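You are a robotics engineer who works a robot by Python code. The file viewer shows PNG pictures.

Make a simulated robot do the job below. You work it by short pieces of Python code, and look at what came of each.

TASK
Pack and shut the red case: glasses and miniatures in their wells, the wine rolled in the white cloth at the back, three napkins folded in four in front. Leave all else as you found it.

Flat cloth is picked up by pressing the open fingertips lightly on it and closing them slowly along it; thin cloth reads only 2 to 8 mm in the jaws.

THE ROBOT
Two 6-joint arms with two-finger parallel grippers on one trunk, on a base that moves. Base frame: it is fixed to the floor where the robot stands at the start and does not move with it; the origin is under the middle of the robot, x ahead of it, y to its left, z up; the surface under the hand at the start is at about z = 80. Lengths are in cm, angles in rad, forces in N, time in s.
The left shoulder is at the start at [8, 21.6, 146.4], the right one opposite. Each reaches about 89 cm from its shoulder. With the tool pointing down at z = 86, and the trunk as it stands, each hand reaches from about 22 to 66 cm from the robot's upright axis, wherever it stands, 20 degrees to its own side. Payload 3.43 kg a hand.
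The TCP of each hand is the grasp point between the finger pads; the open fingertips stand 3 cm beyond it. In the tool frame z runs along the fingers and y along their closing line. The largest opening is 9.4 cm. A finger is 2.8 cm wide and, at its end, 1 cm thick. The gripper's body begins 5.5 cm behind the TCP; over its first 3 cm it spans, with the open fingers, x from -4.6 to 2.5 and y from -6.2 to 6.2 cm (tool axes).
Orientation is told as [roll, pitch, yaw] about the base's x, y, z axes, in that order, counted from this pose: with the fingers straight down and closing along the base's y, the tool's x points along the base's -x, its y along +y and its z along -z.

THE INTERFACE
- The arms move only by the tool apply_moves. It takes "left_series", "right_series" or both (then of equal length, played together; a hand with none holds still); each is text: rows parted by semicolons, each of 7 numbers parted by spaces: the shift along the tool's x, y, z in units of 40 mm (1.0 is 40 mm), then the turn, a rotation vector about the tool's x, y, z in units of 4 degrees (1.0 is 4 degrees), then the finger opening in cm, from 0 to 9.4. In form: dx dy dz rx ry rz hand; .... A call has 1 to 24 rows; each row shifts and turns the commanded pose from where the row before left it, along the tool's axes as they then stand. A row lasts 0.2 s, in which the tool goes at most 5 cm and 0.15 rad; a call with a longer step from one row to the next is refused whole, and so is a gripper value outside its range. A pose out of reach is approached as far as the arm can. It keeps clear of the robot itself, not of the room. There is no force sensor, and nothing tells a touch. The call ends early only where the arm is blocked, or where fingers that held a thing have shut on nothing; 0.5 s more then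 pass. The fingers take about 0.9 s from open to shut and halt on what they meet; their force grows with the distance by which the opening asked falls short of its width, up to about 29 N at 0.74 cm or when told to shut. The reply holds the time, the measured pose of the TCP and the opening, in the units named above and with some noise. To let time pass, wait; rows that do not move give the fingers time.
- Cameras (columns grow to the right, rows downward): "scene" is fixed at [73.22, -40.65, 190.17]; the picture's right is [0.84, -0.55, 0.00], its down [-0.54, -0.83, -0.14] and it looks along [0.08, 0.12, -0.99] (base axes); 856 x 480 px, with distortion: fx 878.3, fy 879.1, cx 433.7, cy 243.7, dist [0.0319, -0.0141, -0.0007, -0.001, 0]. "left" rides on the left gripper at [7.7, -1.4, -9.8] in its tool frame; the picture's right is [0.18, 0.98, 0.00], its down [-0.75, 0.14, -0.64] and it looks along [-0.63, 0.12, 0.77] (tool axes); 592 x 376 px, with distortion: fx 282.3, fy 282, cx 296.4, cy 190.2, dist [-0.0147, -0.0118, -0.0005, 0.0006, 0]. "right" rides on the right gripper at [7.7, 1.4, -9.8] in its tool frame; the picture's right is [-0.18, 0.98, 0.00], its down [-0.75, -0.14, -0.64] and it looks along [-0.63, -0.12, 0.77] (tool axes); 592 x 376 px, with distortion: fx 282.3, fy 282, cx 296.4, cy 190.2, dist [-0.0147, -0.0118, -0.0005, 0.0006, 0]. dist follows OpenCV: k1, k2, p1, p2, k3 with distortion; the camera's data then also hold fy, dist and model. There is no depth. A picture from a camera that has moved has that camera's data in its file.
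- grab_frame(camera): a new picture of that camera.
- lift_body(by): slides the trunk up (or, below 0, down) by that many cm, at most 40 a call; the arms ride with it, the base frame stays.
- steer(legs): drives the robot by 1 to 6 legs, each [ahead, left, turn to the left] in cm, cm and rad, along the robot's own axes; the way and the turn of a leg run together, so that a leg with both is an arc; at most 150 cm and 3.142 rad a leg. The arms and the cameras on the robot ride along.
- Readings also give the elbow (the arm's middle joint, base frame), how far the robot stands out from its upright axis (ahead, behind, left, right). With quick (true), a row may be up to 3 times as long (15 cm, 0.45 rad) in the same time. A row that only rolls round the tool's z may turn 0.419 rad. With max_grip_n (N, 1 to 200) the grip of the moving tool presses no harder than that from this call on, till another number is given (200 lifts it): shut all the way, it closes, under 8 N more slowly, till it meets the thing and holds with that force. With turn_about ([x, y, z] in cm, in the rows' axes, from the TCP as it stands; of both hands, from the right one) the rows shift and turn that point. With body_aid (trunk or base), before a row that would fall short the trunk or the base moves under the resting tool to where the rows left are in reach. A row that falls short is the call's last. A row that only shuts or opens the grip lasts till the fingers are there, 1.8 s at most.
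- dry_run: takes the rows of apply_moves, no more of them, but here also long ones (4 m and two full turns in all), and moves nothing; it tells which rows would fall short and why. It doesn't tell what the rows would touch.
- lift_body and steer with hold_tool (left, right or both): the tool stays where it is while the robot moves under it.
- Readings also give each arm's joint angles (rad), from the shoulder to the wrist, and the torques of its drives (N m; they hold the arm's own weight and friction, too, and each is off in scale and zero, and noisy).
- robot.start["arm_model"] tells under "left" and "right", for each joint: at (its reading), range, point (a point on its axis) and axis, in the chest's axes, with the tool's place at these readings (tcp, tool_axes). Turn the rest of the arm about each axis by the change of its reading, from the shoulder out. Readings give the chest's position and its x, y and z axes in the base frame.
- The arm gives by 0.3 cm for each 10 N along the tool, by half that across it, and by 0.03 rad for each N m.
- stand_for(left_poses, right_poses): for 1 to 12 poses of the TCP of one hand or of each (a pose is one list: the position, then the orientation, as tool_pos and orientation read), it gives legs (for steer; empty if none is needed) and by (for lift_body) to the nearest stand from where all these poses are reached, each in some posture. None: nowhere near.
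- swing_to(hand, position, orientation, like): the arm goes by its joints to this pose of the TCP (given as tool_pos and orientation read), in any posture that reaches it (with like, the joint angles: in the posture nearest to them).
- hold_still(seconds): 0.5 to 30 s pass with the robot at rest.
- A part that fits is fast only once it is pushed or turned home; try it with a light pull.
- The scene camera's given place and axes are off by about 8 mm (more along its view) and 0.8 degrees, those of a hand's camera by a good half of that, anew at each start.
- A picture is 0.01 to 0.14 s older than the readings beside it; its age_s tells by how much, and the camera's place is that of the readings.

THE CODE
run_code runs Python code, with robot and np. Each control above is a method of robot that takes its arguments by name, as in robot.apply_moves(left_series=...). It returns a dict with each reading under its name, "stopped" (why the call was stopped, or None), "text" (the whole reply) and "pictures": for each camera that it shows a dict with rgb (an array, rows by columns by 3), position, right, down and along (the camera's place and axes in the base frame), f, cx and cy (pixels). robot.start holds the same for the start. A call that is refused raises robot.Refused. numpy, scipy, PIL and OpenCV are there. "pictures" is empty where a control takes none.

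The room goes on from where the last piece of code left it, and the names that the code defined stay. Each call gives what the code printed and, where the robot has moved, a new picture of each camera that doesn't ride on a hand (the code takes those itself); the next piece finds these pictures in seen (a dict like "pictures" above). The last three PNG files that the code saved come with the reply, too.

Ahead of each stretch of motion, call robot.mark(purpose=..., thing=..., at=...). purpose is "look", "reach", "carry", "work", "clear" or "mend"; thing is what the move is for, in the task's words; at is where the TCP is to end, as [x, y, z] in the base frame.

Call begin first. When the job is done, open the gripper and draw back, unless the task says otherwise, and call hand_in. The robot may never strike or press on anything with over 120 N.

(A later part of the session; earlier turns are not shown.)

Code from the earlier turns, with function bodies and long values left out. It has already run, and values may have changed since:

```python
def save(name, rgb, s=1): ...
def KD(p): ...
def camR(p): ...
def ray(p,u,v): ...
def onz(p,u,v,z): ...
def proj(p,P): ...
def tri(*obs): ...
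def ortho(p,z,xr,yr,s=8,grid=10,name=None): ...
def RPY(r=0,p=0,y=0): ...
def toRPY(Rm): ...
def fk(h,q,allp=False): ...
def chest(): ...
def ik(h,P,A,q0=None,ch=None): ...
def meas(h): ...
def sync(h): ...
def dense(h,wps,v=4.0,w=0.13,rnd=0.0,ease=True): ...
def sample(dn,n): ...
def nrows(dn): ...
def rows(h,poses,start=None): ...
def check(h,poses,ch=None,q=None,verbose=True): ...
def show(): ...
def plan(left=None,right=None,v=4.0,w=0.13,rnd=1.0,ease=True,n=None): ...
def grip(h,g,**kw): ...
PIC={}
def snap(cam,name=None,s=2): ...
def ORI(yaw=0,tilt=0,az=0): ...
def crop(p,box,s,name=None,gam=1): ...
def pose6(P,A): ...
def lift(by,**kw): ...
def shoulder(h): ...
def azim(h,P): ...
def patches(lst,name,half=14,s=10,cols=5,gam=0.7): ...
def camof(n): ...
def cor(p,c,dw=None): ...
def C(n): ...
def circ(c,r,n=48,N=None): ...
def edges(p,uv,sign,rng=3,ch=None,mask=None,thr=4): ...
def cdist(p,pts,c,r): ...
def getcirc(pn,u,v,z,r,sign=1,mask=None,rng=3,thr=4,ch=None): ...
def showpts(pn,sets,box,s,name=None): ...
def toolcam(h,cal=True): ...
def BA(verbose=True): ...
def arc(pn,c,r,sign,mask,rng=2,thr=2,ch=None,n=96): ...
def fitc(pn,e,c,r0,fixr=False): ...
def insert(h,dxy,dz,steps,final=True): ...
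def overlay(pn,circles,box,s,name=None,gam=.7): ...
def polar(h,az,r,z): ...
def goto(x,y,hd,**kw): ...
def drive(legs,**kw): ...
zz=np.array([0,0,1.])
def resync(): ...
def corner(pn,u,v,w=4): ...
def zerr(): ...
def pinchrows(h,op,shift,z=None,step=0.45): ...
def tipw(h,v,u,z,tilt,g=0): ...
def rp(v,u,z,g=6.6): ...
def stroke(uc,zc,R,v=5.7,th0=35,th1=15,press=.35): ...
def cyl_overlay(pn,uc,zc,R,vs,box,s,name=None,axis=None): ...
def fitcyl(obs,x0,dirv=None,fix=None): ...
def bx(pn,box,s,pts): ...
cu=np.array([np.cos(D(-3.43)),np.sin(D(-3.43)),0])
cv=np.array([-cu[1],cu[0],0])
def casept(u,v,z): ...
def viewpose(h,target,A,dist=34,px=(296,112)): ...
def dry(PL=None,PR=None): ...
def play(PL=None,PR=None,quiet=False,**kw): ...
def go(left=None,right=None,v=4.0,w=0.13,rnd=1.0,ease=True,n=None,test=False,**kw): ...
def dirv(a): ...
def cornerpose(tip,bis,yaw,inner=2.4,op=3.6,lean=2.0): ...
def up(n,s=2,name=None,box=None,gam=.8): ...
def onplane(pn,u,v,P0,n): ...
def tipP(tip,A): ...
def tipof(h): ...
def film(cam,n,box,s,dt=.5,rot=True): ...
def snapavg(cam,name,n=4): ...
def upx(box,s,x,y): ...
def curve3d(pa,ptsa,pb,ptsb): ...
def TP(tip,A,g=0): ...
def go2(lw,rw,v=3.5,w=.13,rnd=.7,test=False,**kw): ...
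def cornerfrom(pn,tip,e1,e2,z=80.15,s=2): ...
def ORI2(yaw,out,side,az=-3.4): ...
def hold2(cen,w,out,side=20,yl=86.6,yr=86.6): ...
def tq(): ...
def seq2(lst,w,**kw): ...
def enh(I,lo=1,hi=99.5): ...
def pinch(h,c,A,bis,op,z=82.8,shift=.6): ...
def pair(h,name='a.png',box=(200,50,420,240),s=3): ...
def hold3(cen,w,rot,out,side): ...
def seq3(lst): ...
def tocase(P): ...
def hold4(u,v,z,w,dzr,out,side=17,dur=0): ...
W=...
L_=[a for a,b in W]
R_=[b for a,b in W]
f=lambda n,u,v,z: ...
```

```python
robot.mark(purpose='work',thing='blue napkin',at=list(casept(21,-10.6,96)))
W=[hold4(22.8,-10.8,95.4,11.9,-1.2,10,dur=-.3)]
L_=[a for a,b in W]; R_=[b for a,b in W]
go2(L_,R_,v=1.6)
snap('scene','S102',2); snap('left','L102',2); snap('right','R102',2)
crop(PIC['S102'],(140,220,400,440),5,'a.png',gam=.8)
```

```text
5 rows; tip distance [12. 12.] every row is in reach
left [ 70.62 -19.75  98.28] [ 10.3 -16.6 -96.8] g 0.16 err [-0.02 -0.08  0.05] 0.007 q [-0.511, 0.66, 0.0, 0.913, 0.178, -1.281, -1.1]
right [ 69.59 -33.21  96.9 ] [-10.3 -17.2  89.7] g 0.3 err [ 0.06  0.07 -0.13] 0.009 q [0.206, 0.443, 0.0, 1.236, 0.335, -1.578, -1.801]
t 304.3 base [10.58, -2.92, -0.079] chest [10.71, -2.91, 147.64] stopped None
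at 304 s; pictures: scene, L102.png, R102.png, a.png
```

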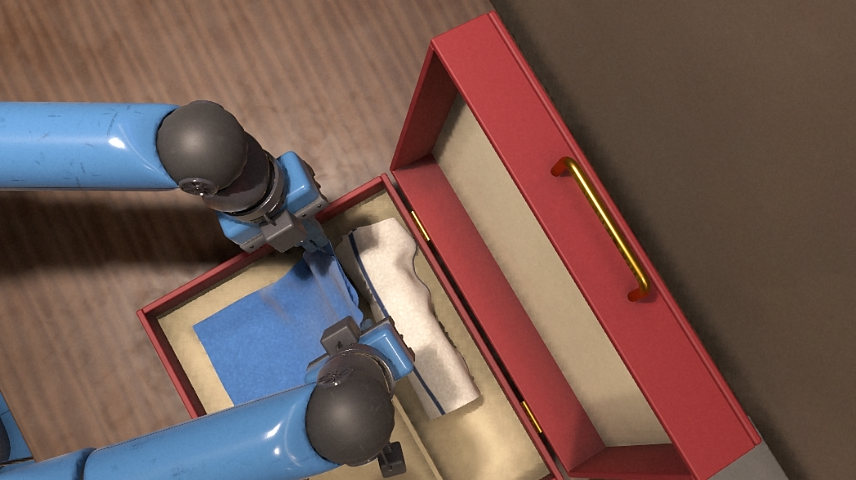

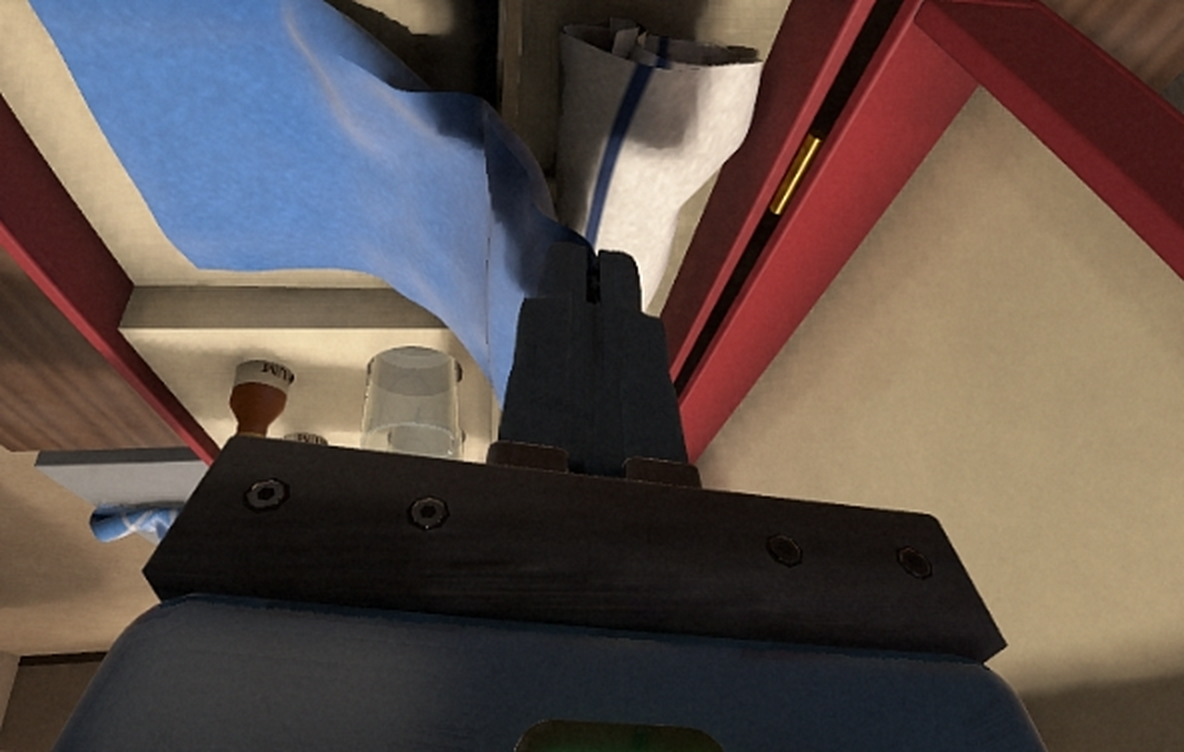

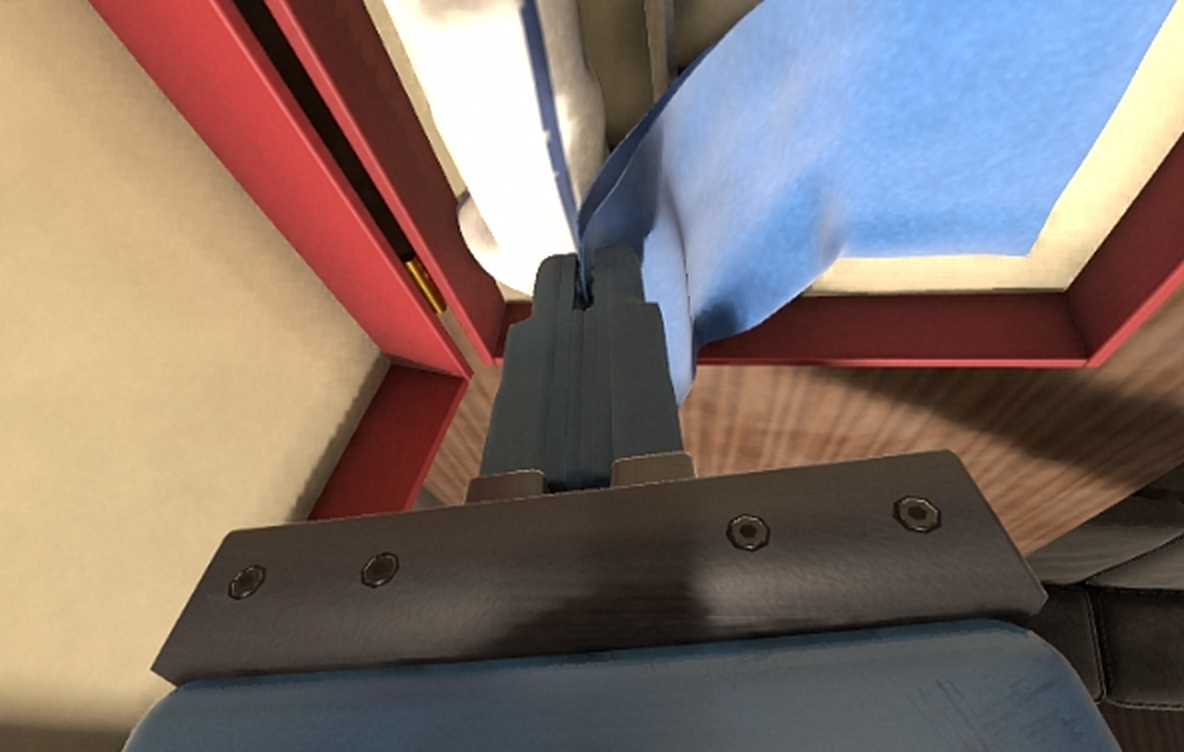

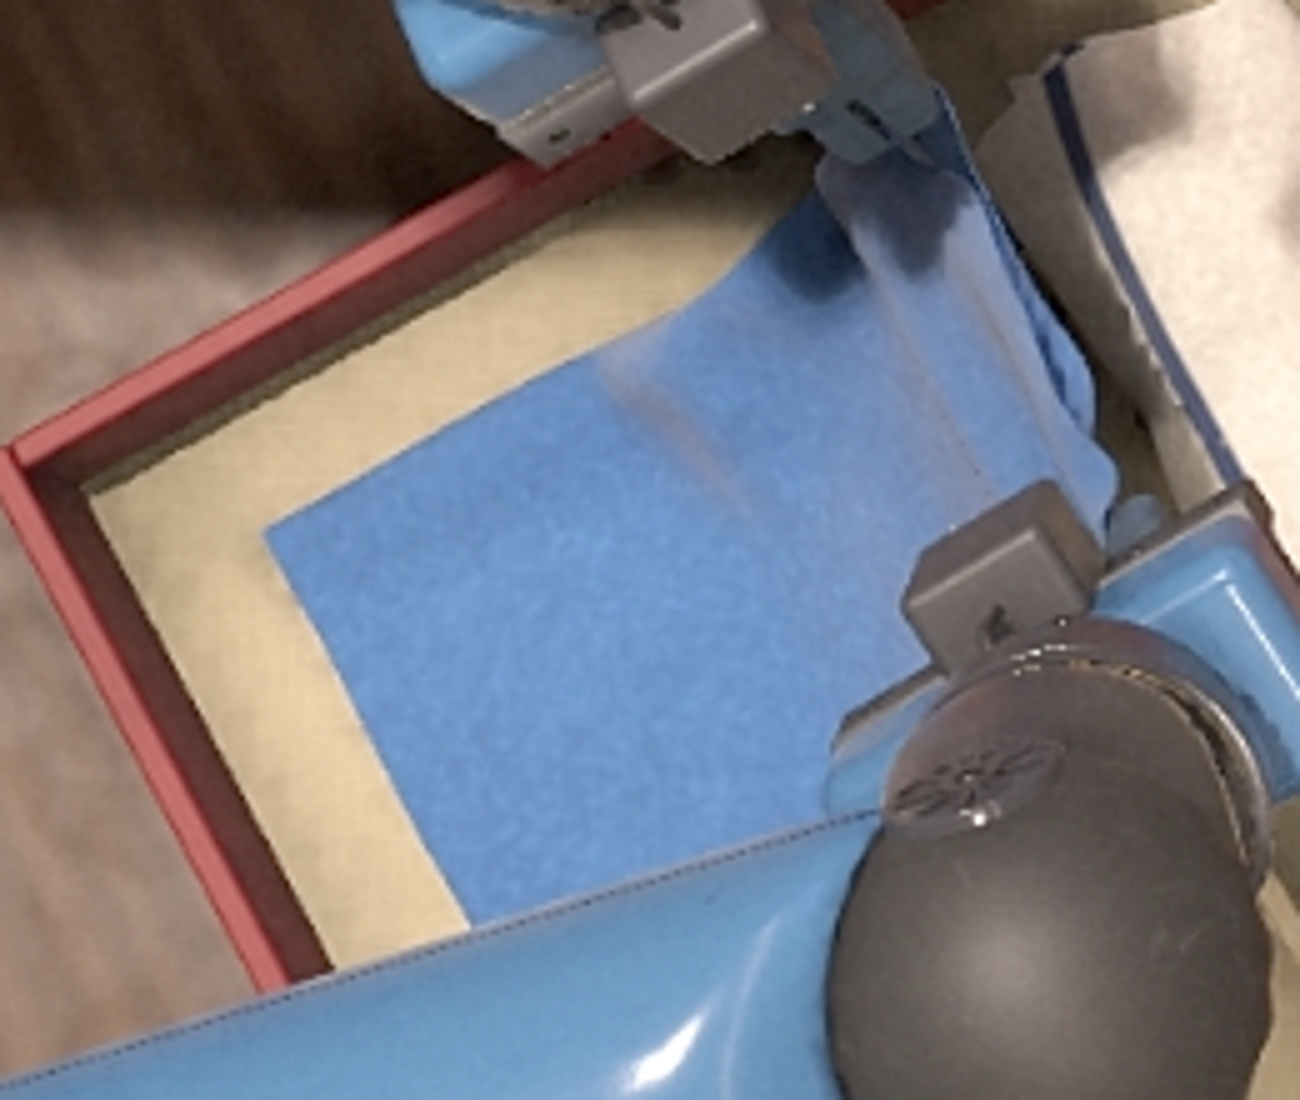

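```python
g=lambda n,u,v,z:np.round(tocase(onz(C(n),u,v,z)),1)
print('FL',g('S102',140+264/5-.4,220+534/5-.4,81.1),f('R102',1030,255,81.1))
print('FR',f('L102',196,268,81.1),f('L102',162,232,81.1),f('L102',70,90,81.1),'side',f('L102',370,272,81.1))
print('bottom edge',g('S102',140+470/5-.4,220+925/5-.4,81.1))
def handpts(P,A):
    pts=[]
    for x in(-1.4,1.4):
        for y in(-1.1,1.1): pts.append((x,y,3))
        for y in(-2,2): pts.append((x,y,-1))
    for x in(-4.6,2.5):
        for y in(-6.2,6.2): pts+= [(x,y,-5.5),(x,y,-8.5)]
    return np.array([tocase(P+A@np.array(p)) for p in pts])
for out,z,u in((40,83,6.5),(30,83,6.5)):
    a,b=hold4(u,-11.2,z,11.9,0,out,14,dur=1.3)
    for w in(a,b):
        print(np.round(handpts(w[0],w[1]),1)[[0,1,2,3,8,9,10,11,12,13,14,15]].tolist())
```

```text
FL [ 4.3 -4.2 81.1] [ 3.7 -3.9 81.1]
FR [  4.6 -19.8  81.1] [  4.  -17.1  81.1] [ 3.7 -9.3 81.1] side [ 13.9 -19.8  81.1]
bottom edge [  4.2 -15.   81.1]
[[5.4, -6.6, 82.6], [7.1, -6.6, 84.0], [2.3, -5.6, 84.9], [5.3, -5.6, 87.5], [-4.3, -7.7, 86.2], [-6.1, -6.9, 88.4], [5.2, -7.7, 94.2], [3.4, -6.9, 96.4], [-3.2, -0.8, 84.9], [-5.0, -0.0, 87.1], [6.3, -0.8, 92.8], [4.5, -0.0, 95.1]]
[[8.4, -15.8, 84.0], [6.7, -15.8, 82.6], [6.6, -16.8, 87.5], [3.6, -16.8, 84.9], [6.5, -14.7, 94.2], [4.7, -15.5, 96.4], [-3.0, -14.7, 86.2], [-4.8, -15.5, 88.4], [7.6, -21.6, 92.8], [5.8, -22.4, 95.1], [-1.9, -21.6, 84.9], [-3.7, -22.4, 87.1]]
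[[5.4, -6.6, 82.7], [7.3, -6.6, 83.8], [2.7, -5.6, 85.7], [6.1, -5.6, 87.7], [-3.6, -7.7, 88.0], [-5.0, -6.9, 90.5], [7.2, -7.7, 94.2], [5.7, -6.9, 96.7], [-2.7, -0.8, 86.5], [-4.2, -0.0, 89.0], [8.0, -0.8, 92.7], [6.6, -0.0, 95.2]]
[[8.6, -15.8, 83.8], [6.7, -15.8, 82.7], [7.4, -16.8, 87.7], [4.0, -16.8, 85.7], [8.5, -14.7, 94.2], [7.0, -15.5, 96.7], [-2.2, -14.7, 88.0], [-3.7, -15.5, 90.5], [9.4, -21.6, 92.7], [7.9, -22.4, 95.2], [-1.4, -21.6, 86.5], [-2.8, -22.4, 89.0]]
at 304 s; pictures: none, as the robot has not moved
```

```python
robot.mark(purpose='work',thing='blue napkin',at=list(casept(5.5,-11.5,86)))
W=[hold4(22.8,-11.2,91.8,11.9,-1.2,10,dur=-.3),hold4(18.2,-11.5,92.2,11.9,-1.2,14,dur=0),hold4(13,-11.5,90.6,11.9,-1.0,22,16,dur=.5),hold4(9.2,-11.5,87.2,11.9,-.5,30,15,dur=1.),hold4(7.2,-11.5,84.0,11.9,-.1,35,14,dur=1.2)]
L_=[a for a,b in W]; R_=[b for a,b in W]
go2(L_,R_,v=1.9)
snap('scene','S103',2); snap('left','L103',2); snap('right','R103',2)
crop(PIC['S103'],(140,220,400,440),5,'a.png',gam=.8)
```

```text
14 rows; tip distance [11.9 12. ] every row is in reach
left [ 53.79 -19.53  86.53] [  36.   -11.6 -101.9] g 0.16 err [-0.06 -0.01  0.15] 0.006 q [-0.88, 0.129, 0.0, 1.258, -0.389, -0.827, -0.574]
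right [ 54.19 -32.82  86.23] [-35.6 -11.8  94.7] g 0.3 err [-0.07  0.1  -0.05] 0.008 q [0.368, -0.168, 0.0, 1.578, 0.546, -0.997, -2.236]
t 307.7 base [10.58, -2.92, -0.079] chest [10.61, -2.89, 147.64] stopped None
at 308 s; pictures: scene, L103.png, R103.png, a.png
```

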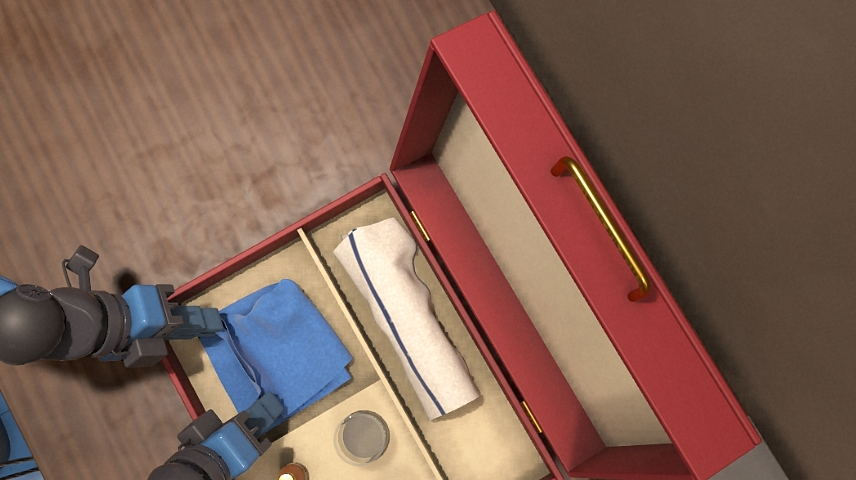

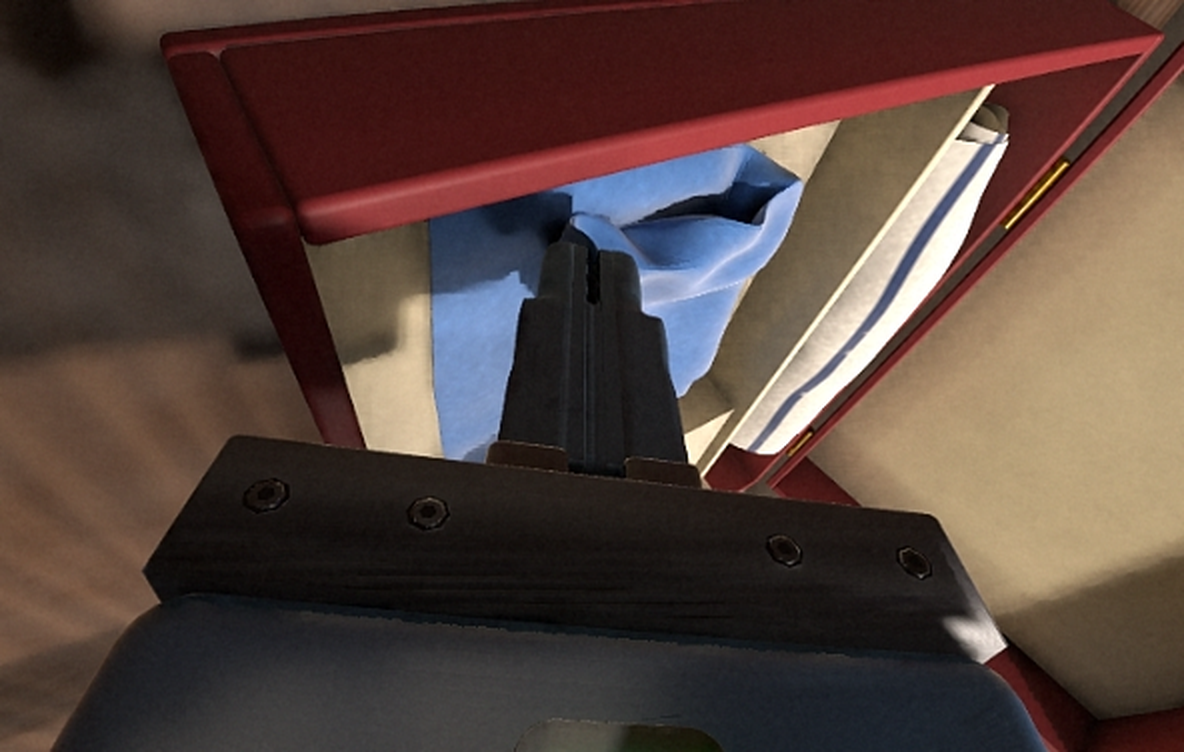

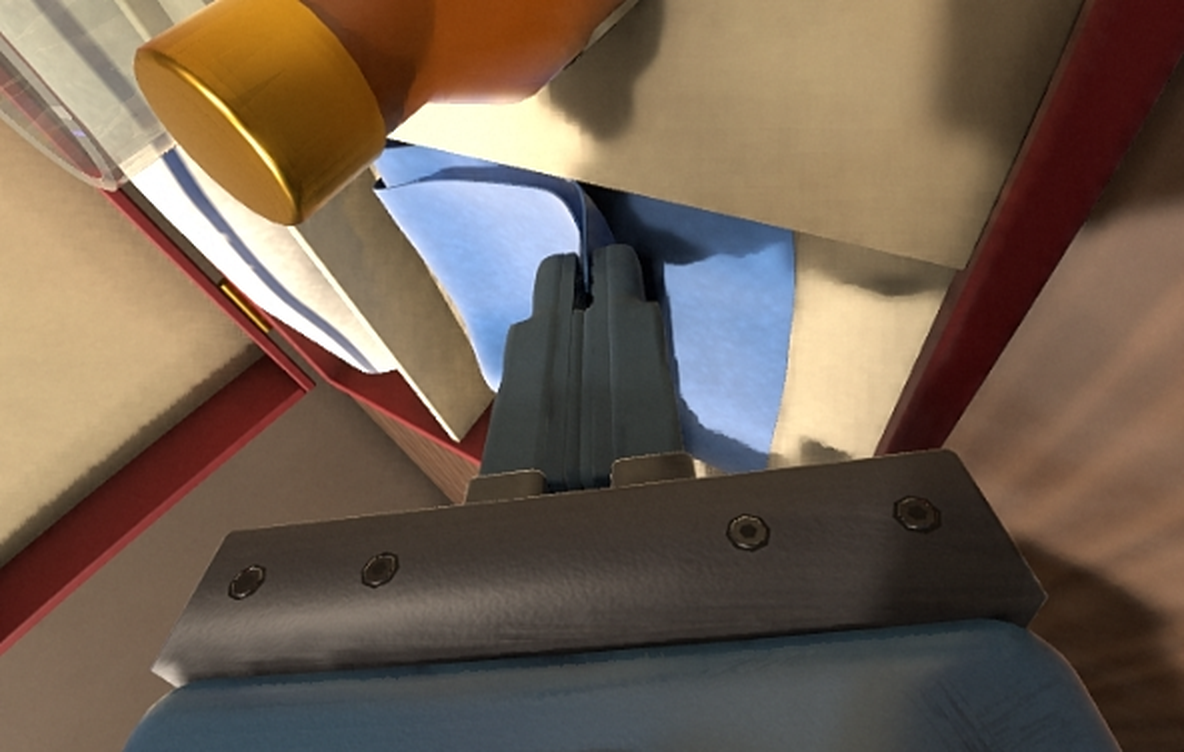

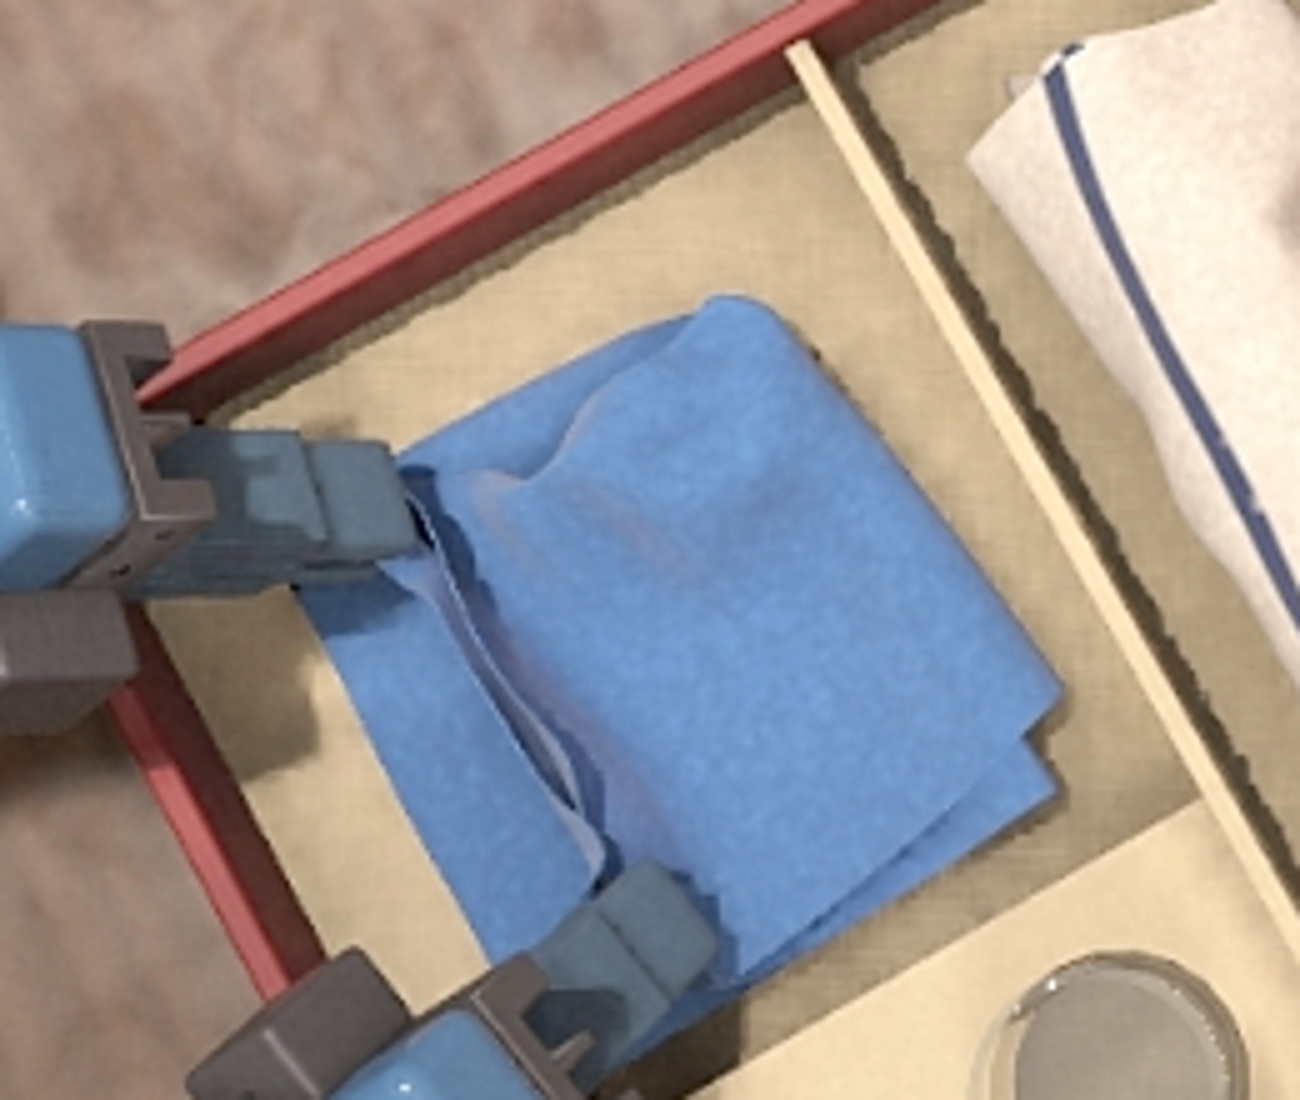

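```python
s5=lambda n,u,v,z:g(n,140+u/5-.4,220+v/5-.4,z)
print('fold',s5('S103',760,305,82.3),s5('S103',900,470,81.8),s5('S103',1063,690,81.8),s5('S103',1060,795,81.4))
print('bottom edge',s5('S103',295,595,81.1),s5('S103',485,955,81.1))
print('cam R',np.round(PIC['R103']['position'],1),np.round(tocase(PIC['R103']['position']),1),'S1',np.round(tocase(np.array([54,-40.9,89.5])),1))
print('cam L',np.round(tocase(PIC['L103']['position']),1))
print(onz(C('R103'),(260/2),(120/2),89.3))
print(tq(),zerr())
```

```text
fold [17.6 -5.5 82.3] [ 18.5 -10.7  81.8] [ 19.4 -17.4  81.8] [ 18.1 -19.5  81.4]
bottom edge [ 4.2 -5.9 81.1] [  4.2 -15.8  81.1]
cam R [ 48.1 -42.3  91.6] [  1.2 -27.9  91.6] S1 [  7.  -26.2  89.5]
cam L [-0.1  5.  91.8]
[ 53.88041226 -40.55982116  89.3       ]
[3.97, 11.48, 1.27, 6.14, -0.14, 0.09, 0.24] [-0.4, 7.54, -0.58, 7.47, 0.31, 1.23, 0.04]
None ([0.15, -0.05], [11.48, 7.54])
at 308 s; pictures: none, as the robot has not moved
```

```python
W=[hold4(6.5,-11.5,83.3,11.9,0,36,14,dur=.45)]
go2([W[0][0]],[W[0][1]],v=1.0,quiet=True)
robot.mark(purpose='clear',thing='blue napkin',at=list(casept(-4,-11,98)))
a,b=W[0]
play([(a[0],a[1],1.6)],[(b[0],b[1],1.6)],quiet=True)
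Lw=[(a[0]-a[1][:,2]*1.5-cu*1.2,a[1],1.6),(a[0]-a[1][:,2]*5-cu*2.2,a[1],1.6),(a[0]-cu*8+zz*12+cv*3,a[1],1.6)]
Rw=[(b[0]-b[1][:,2]*1.5-cu*1.2,b[1],1.6),(b[0]-b[1][:,2]*5-cu*2.2,b[1],1.6),(b[0]-cu*8+zz*12,b[1],1.6)]
for w in Lw+Rw: print(np.round(tocase(w[0]+3*w[1][:,2]),1))
go2(Lw,Rw,v=2.5)
snap('scene','S104',2)
crop(PIC['S104'],(140,220,400,440),5,'a.png',gam=.8)
print([k for k in PIC if k[0] in 'LR'])
```

```text
2 rows; tip distance [11.9 11.9] every row is in reach
[ 4.4 -5.2 84.5]
[ 1.4 -4.3 87.2]
[-1.5 -2.6 95.3]
[  4.9 -17.8  84.5]
[  1.9 -18.7  87.2]
[ -1.  -17.4  95.3]
8 rows; tip distance [12.3 14.9] right hand would fall short: row 4, 5, 6, 7, 8 (row 4: the arm would meet the robot's body; short by 1.8 cm and 0.0 rad; no clear posture reaches the last pose from here; it does with the base -7.1 cm ahead and 7.1 to the left; it does with the tool turned by [-0.209, 0.017, -0.157] rad about the base axes; with body_aid the robot looks for a place from which the rows are in reach)
Traceback (most recent call last):
  File "code112", line 9, in <module>
    go2(Lw,Rw,v=2.5)
    ~~~^^^^^^^^^^^^^
  File "code81", line 13, in go2
    if 'fall short' in t: raise RuntimeError('unreachable')
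                          ^^^^^^^^^^^^^^^^^^^^^^^^^^^^^^^^^
RuntimeError: unreachable
at 309 s; pictures: scene
```

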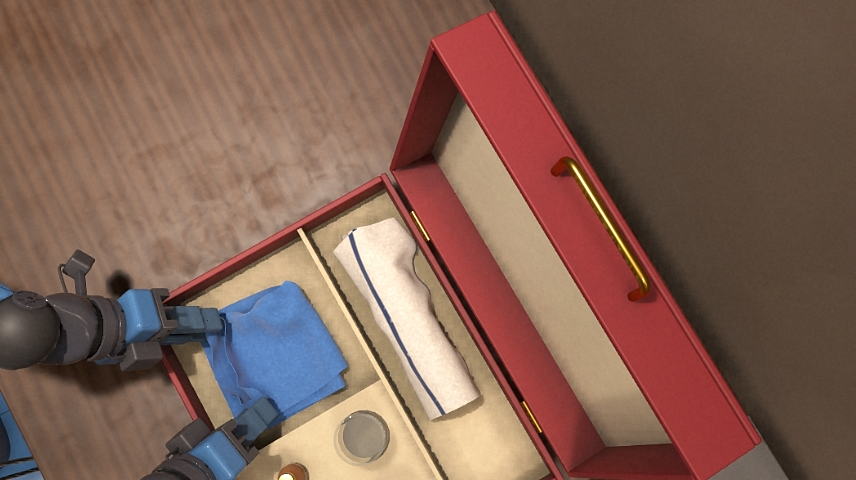

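```python
def out4(u,z,out,w=11.9,v=-11.5,dur=.45,side=14,g=1.6):
    a,b=hold4(u,v,z,w,0,out,side,dur=dur); return (a[0],a[1],g),(b[0],b[1],g)
W=[out4(4.6,84.6,35),out4(3.0,88.2,28,12.6),out4(2.5,97,20,15)]
Lw=[a for a,b in W]; Rw=[b for a,b in W]
go2(Lw,Rw,v=2.5)
snap('scene','S104',2)
crop(PIC['S104'],(140,220,400,440),5,'a.png',gam=.8)
print([k for k in PIC if k[0] in 'LR'])
```

```text
8 rows; tip distance [11.9 15. ] every row is in reach
left [ 49.83 -17.7   99.82] [ 20.8 -12.7 -98.2] g 1.56 err [-0.09  0.03  0.08] 0.009 q [-0.848, 0.089, 0.0, 1.808, -0.103, -1.487, -0.763]
right [ 49.33 -34.22  99.69] [-20.9 -13.3  91.3] g 1.6 err [-0.07 -0.04 -0.05] 0.008 q [0.426, -0.169, 0.0, 2.079, 0.377, -1.682, -1.965]
t 311.4 base [10.57, -2.92, -0.079] chest [10.61, -2.9, 147.64] stopped None
['L1', 'R1', 'L2', 'R2', 'R3', 'R4', 'L0', 'R0', 'R5', 'R6', 'R7', 'R8', 'R9', 'R10', 'R11', 'L3', 'L4', 'L5', 'L6', 'L7', 'L8', 'L9', 'L10', 'L11', 'L12', 'L13', 'L14', 'L15', 'L16', 'L17', 'R17', 'L18', 'R18', 'L19', 'R19', 'L20', 'R20', 'L21', 'R21', 'L22', 'R22', 'L23', 'L24', 'R24', 'L25', 'R25', 'L26', 'R26', 'R27', 'R28', 'R29', 'R30', 'R31', 'L31', 'R32', 'R33', 'R34', 'L36', 'L37', 'L38', 'L39', 'L40', 'L41', 'L42', 'R42', 'R43', 'R44', 'R45', 'L46', 'R47', 'L47', 'R48', 'R49', 'R50', 'R51', 'R52', 'L53', 'R53', 'L54', 'R54', 'R55', 'L55', 'R56', 'R57', 'L58', 'R58', 'L59', 'R59', 'L60', 'L61', 'R61', 'L62', 'R62', 'L63', 'R63', 'L64', 'R64', 'Lpa', 'Lpb', 'R65', 'R66', 'Rpa', 'Rpb', 'L67', 'R68', 'L69', 'R69', 'L70', 'L100', 'R100', 'L101', 'R101', 'L102', 'R102', 'L103', 'R103']
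at 311 s; pictures: scene, S104.png, a.png
```

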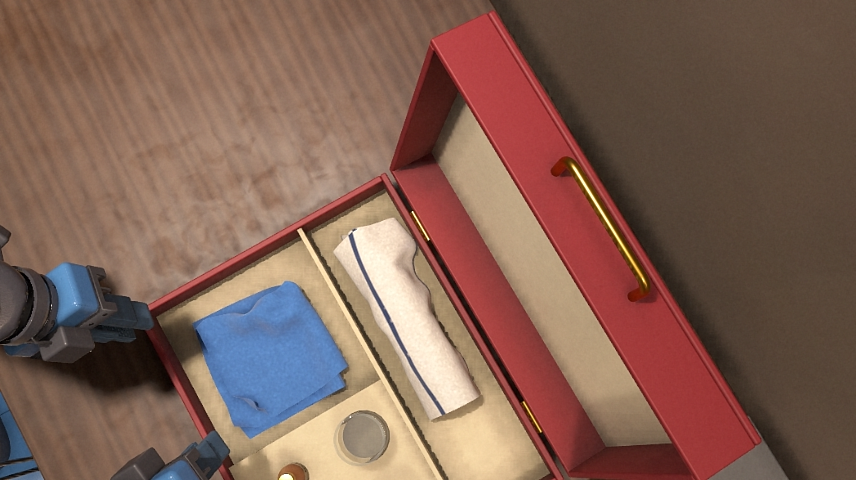

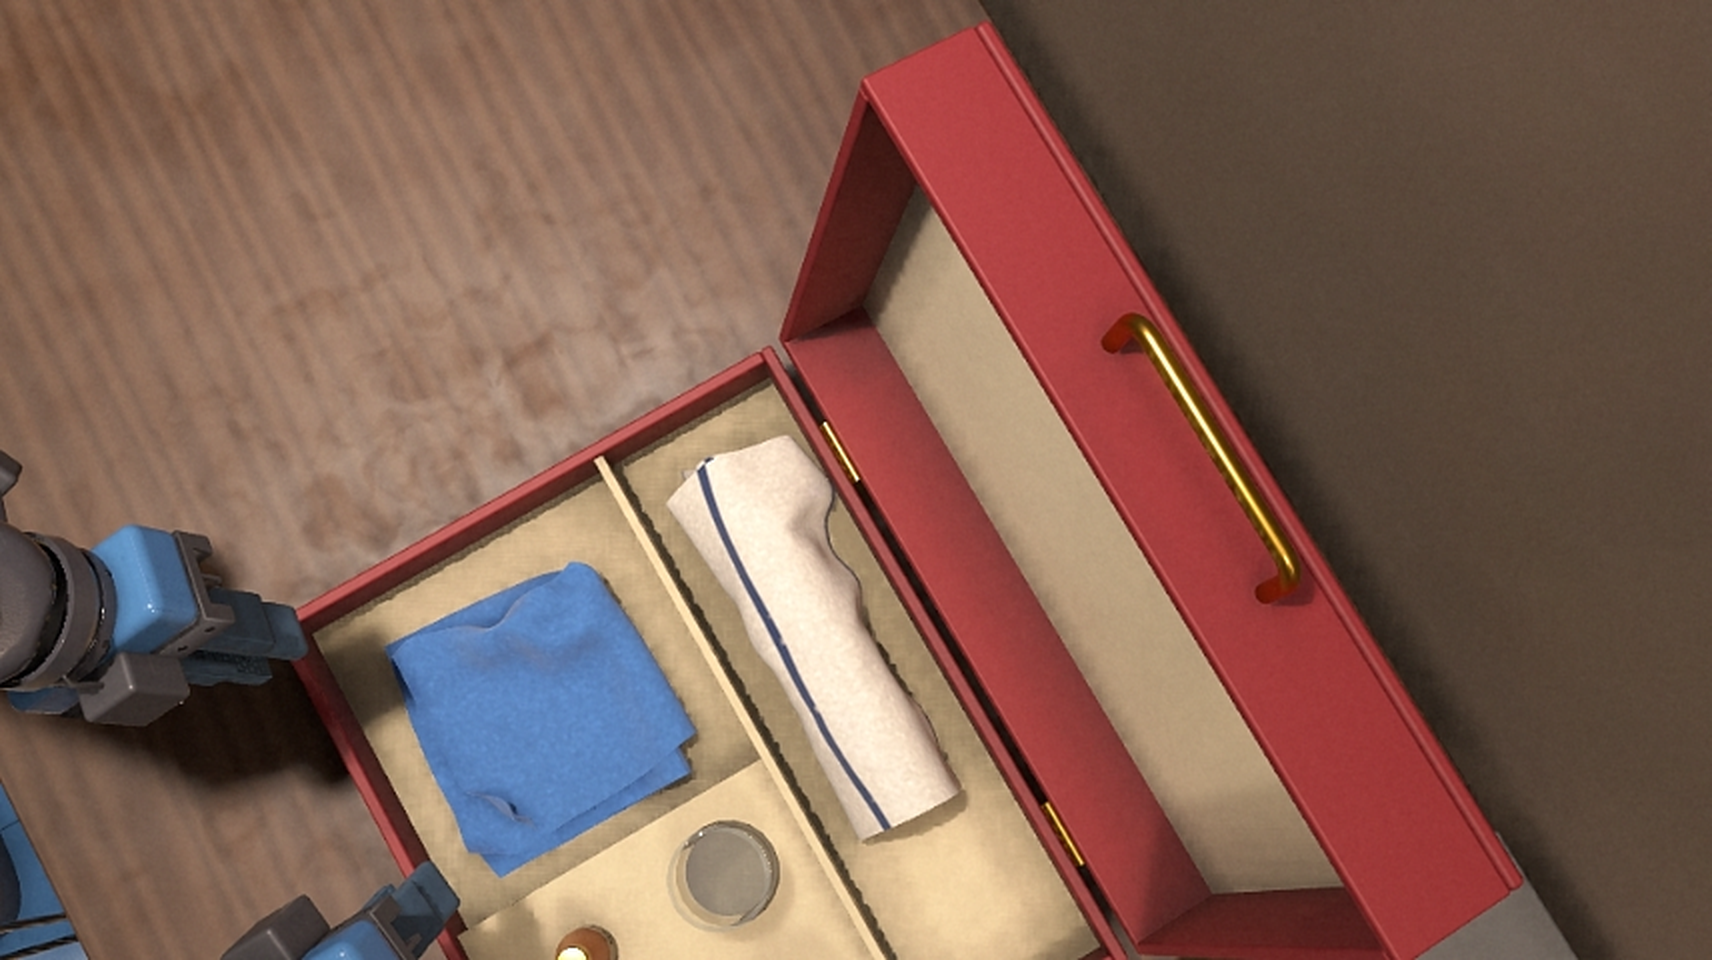

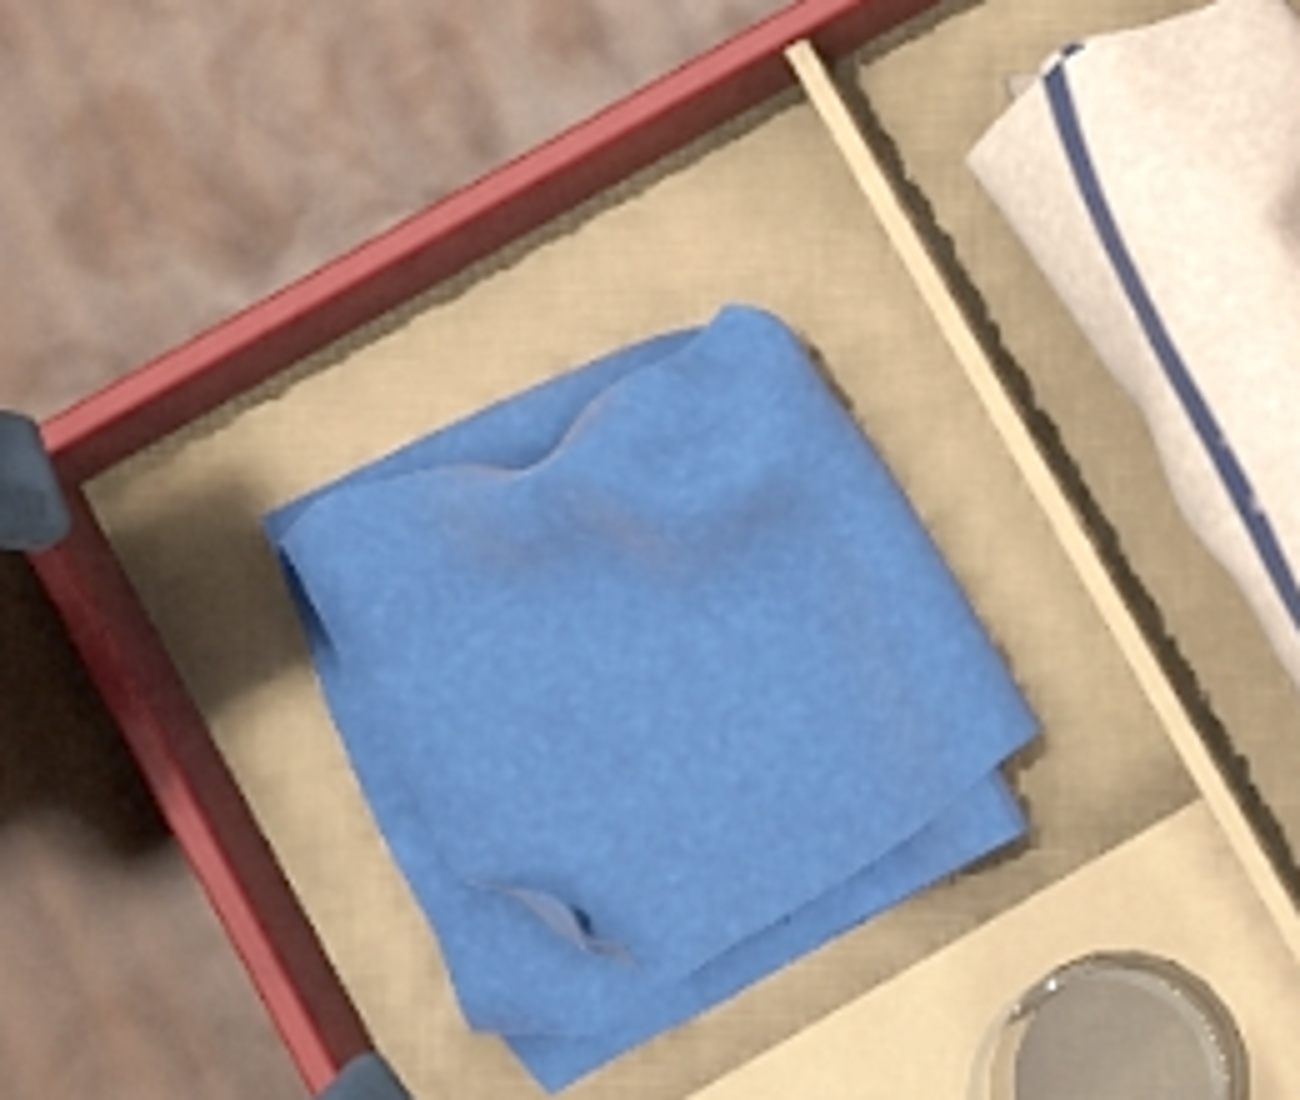

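```python
snapavg('left','L105',3); snapavg('right','R105',3); snapavg('scene','S105',4)
up('L105',2,'a.png'); up('R105',2,'b.png'); crop(PIC['S105'],(200,360,320,450),10,'c.png',gam=.9)
```

```text
at 311 s; pictures: a.png, b.png, c.png
```

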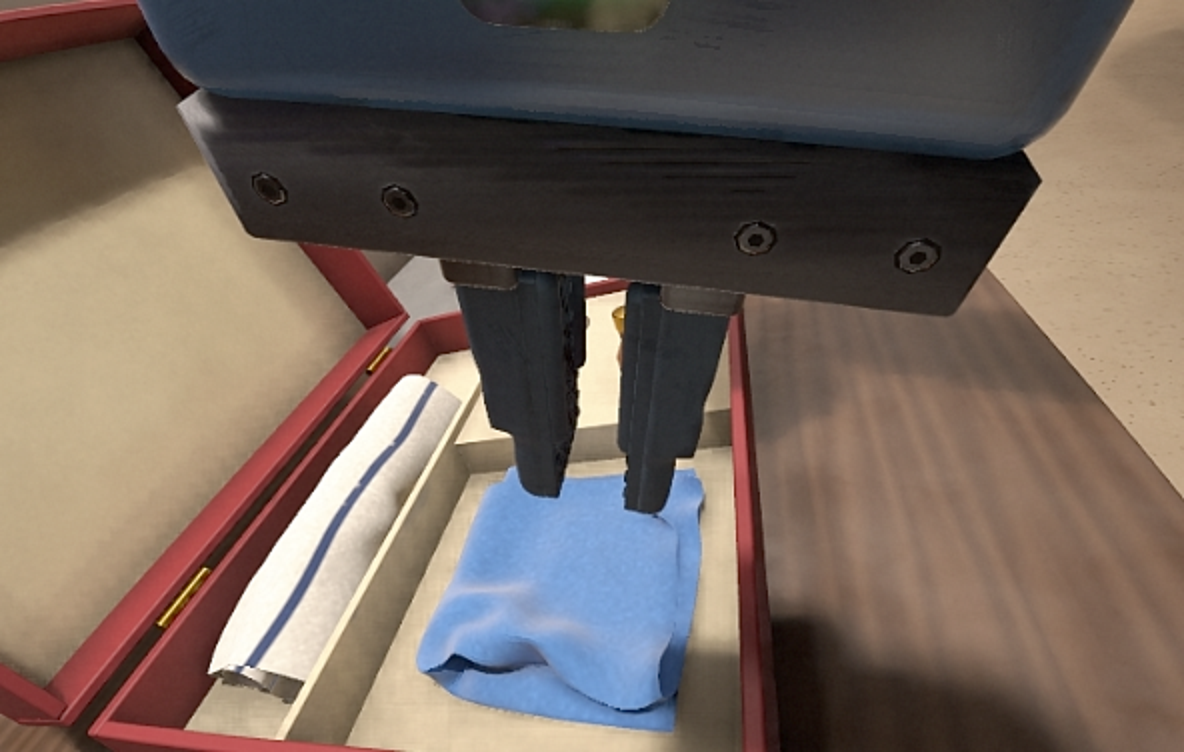

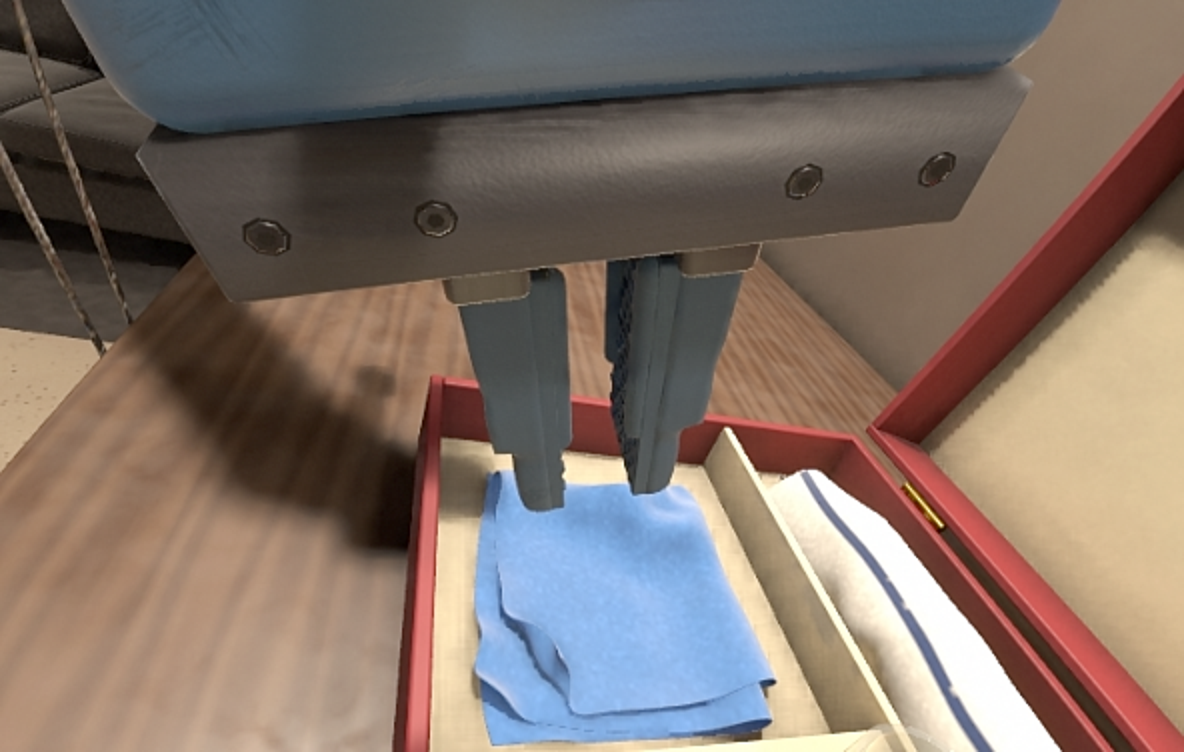

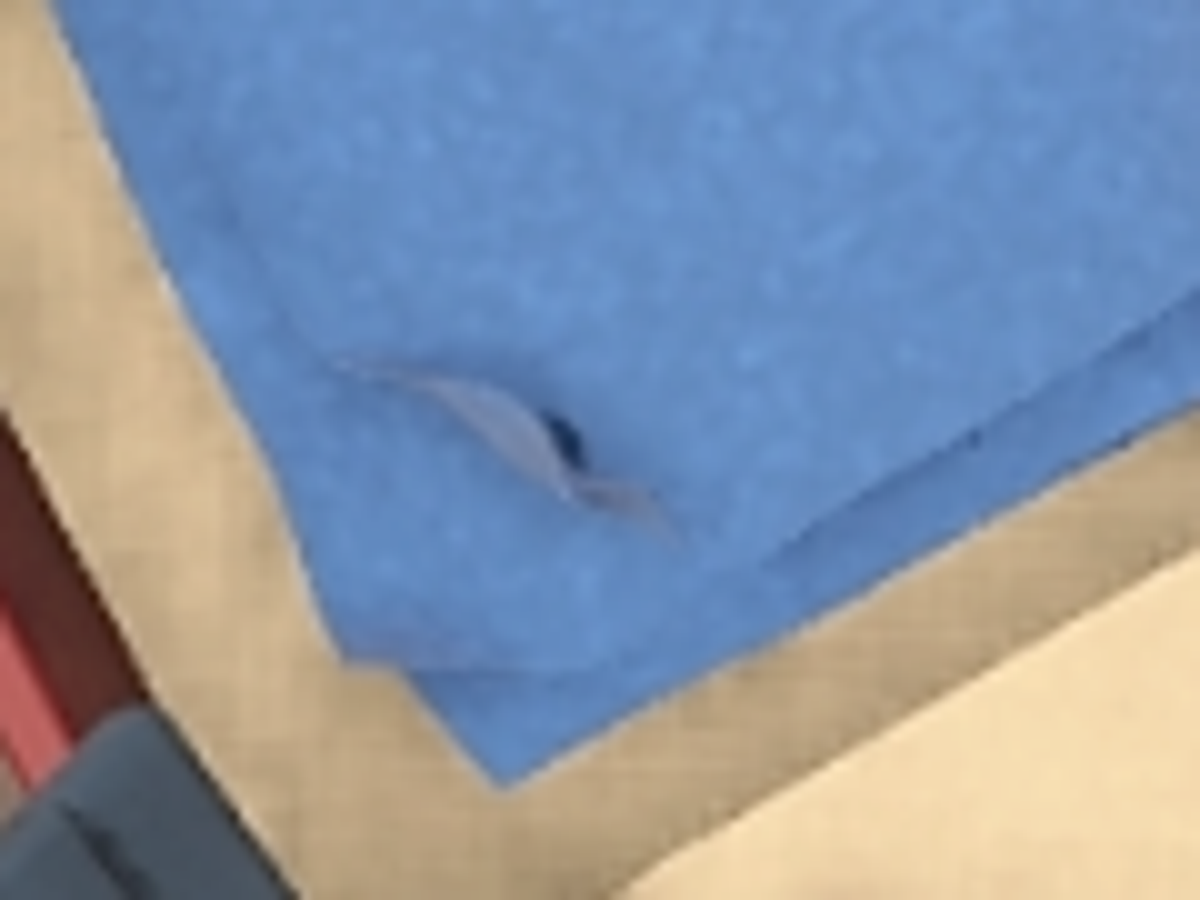

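```python
up('R105',9,'a.png',(260,0,380,100),gam=1.3)
ortho(C('R105'),81.5,(48,72),(-38,-14),40,2,'b.png')
```

```text
at 311 s; pictures: a.png, b.png
```

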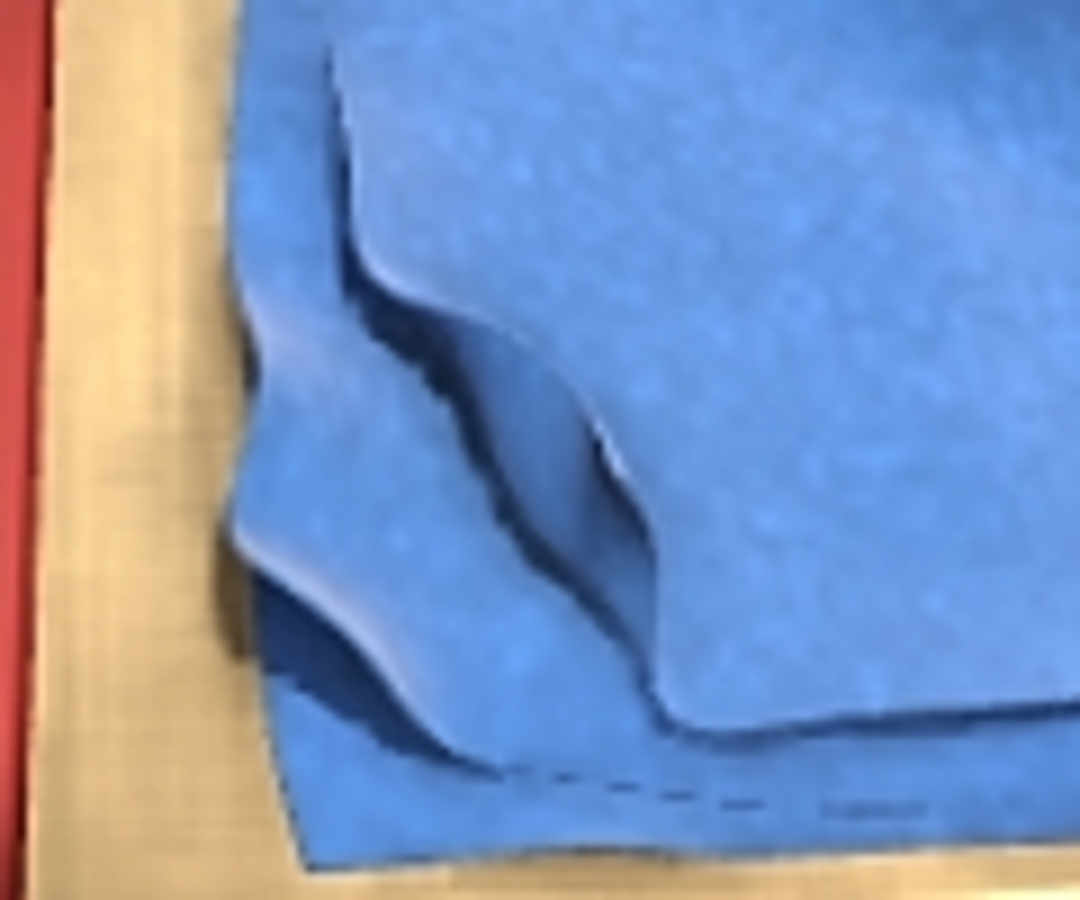

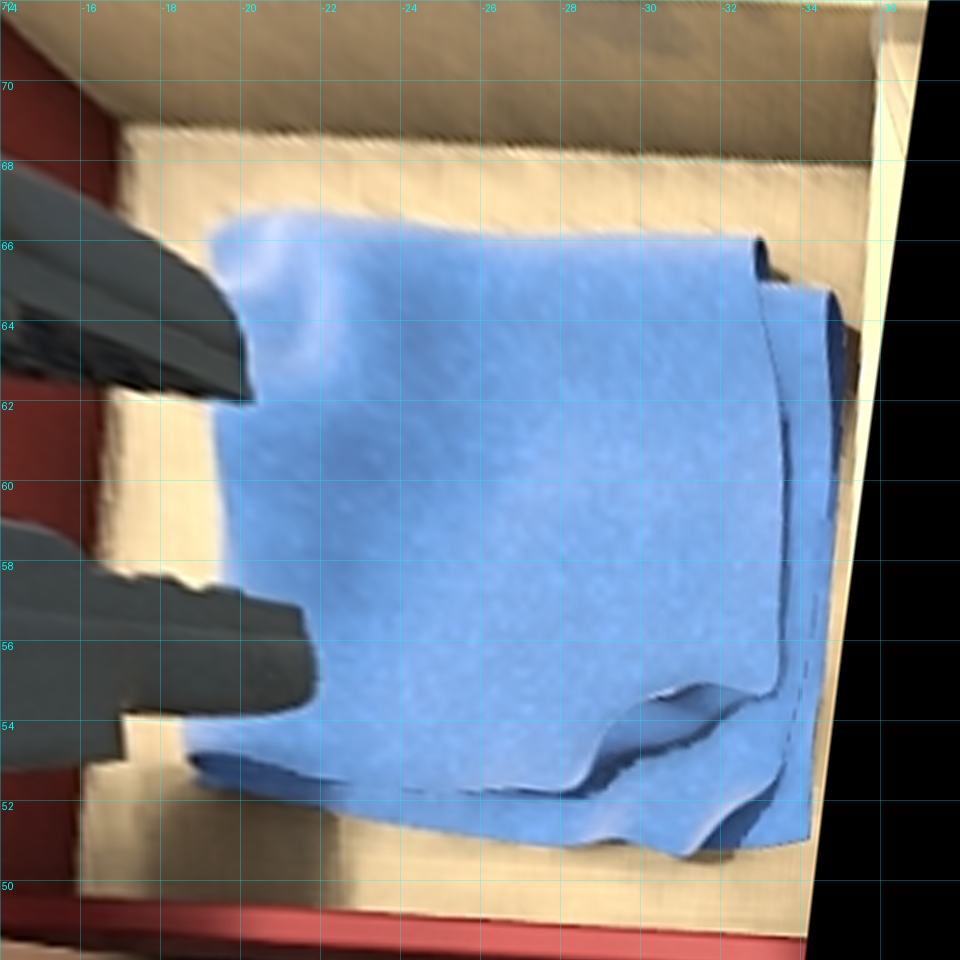

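```python
ru=lambda u,v:(C('R105'),380-u/9-.5,100-v/9-.5)
su=lambda u,v:(C('S105'),200+u/10-.5,360+v/10-.5)
for a,b in(((650,535),(575,500)),((600,415),(500,400)),((360,260),(330,355)),((670,715),(690,550)),((237,530),(345,660)),((305,868),(505,790))):
    r=tri(ru(*a),su(*b)); print(r if not isinstance(r,tuple) else (np.round(r[0],1),np.round(tocase(r[0]),1),r[1:]))
```

```text
(array([ 54.3, -32. ,  82.7]), array([  6.8, -17.2,  82.7]), ([0.16, 0.16],))
(array([ 54.2, -30.5,  82.4]), array([  6.5, -15.7,  82.4]), ([0.2, 0.2],))
(array([ 52.3, -28.5,  81.7]), array([  4.6, -13.9,  81.7]), ([0.21, 0.21],))
(array([ 54.8, -33. ,  81.1]), array([  7.3, -18.3,  81.1]), ([0.07, 0.07],))
(array([ 50.7, -31.7,  82.2]), array([  3.1, -17.1,  82.2]), ([0.28, 0.28],))
(array([ 51.3, -34. ,  80.7]), array([  3.8, -19.4,  80.7]), ([0.14, 0.14],))
at 311 s; pictures: none, as the robot has not moved
```

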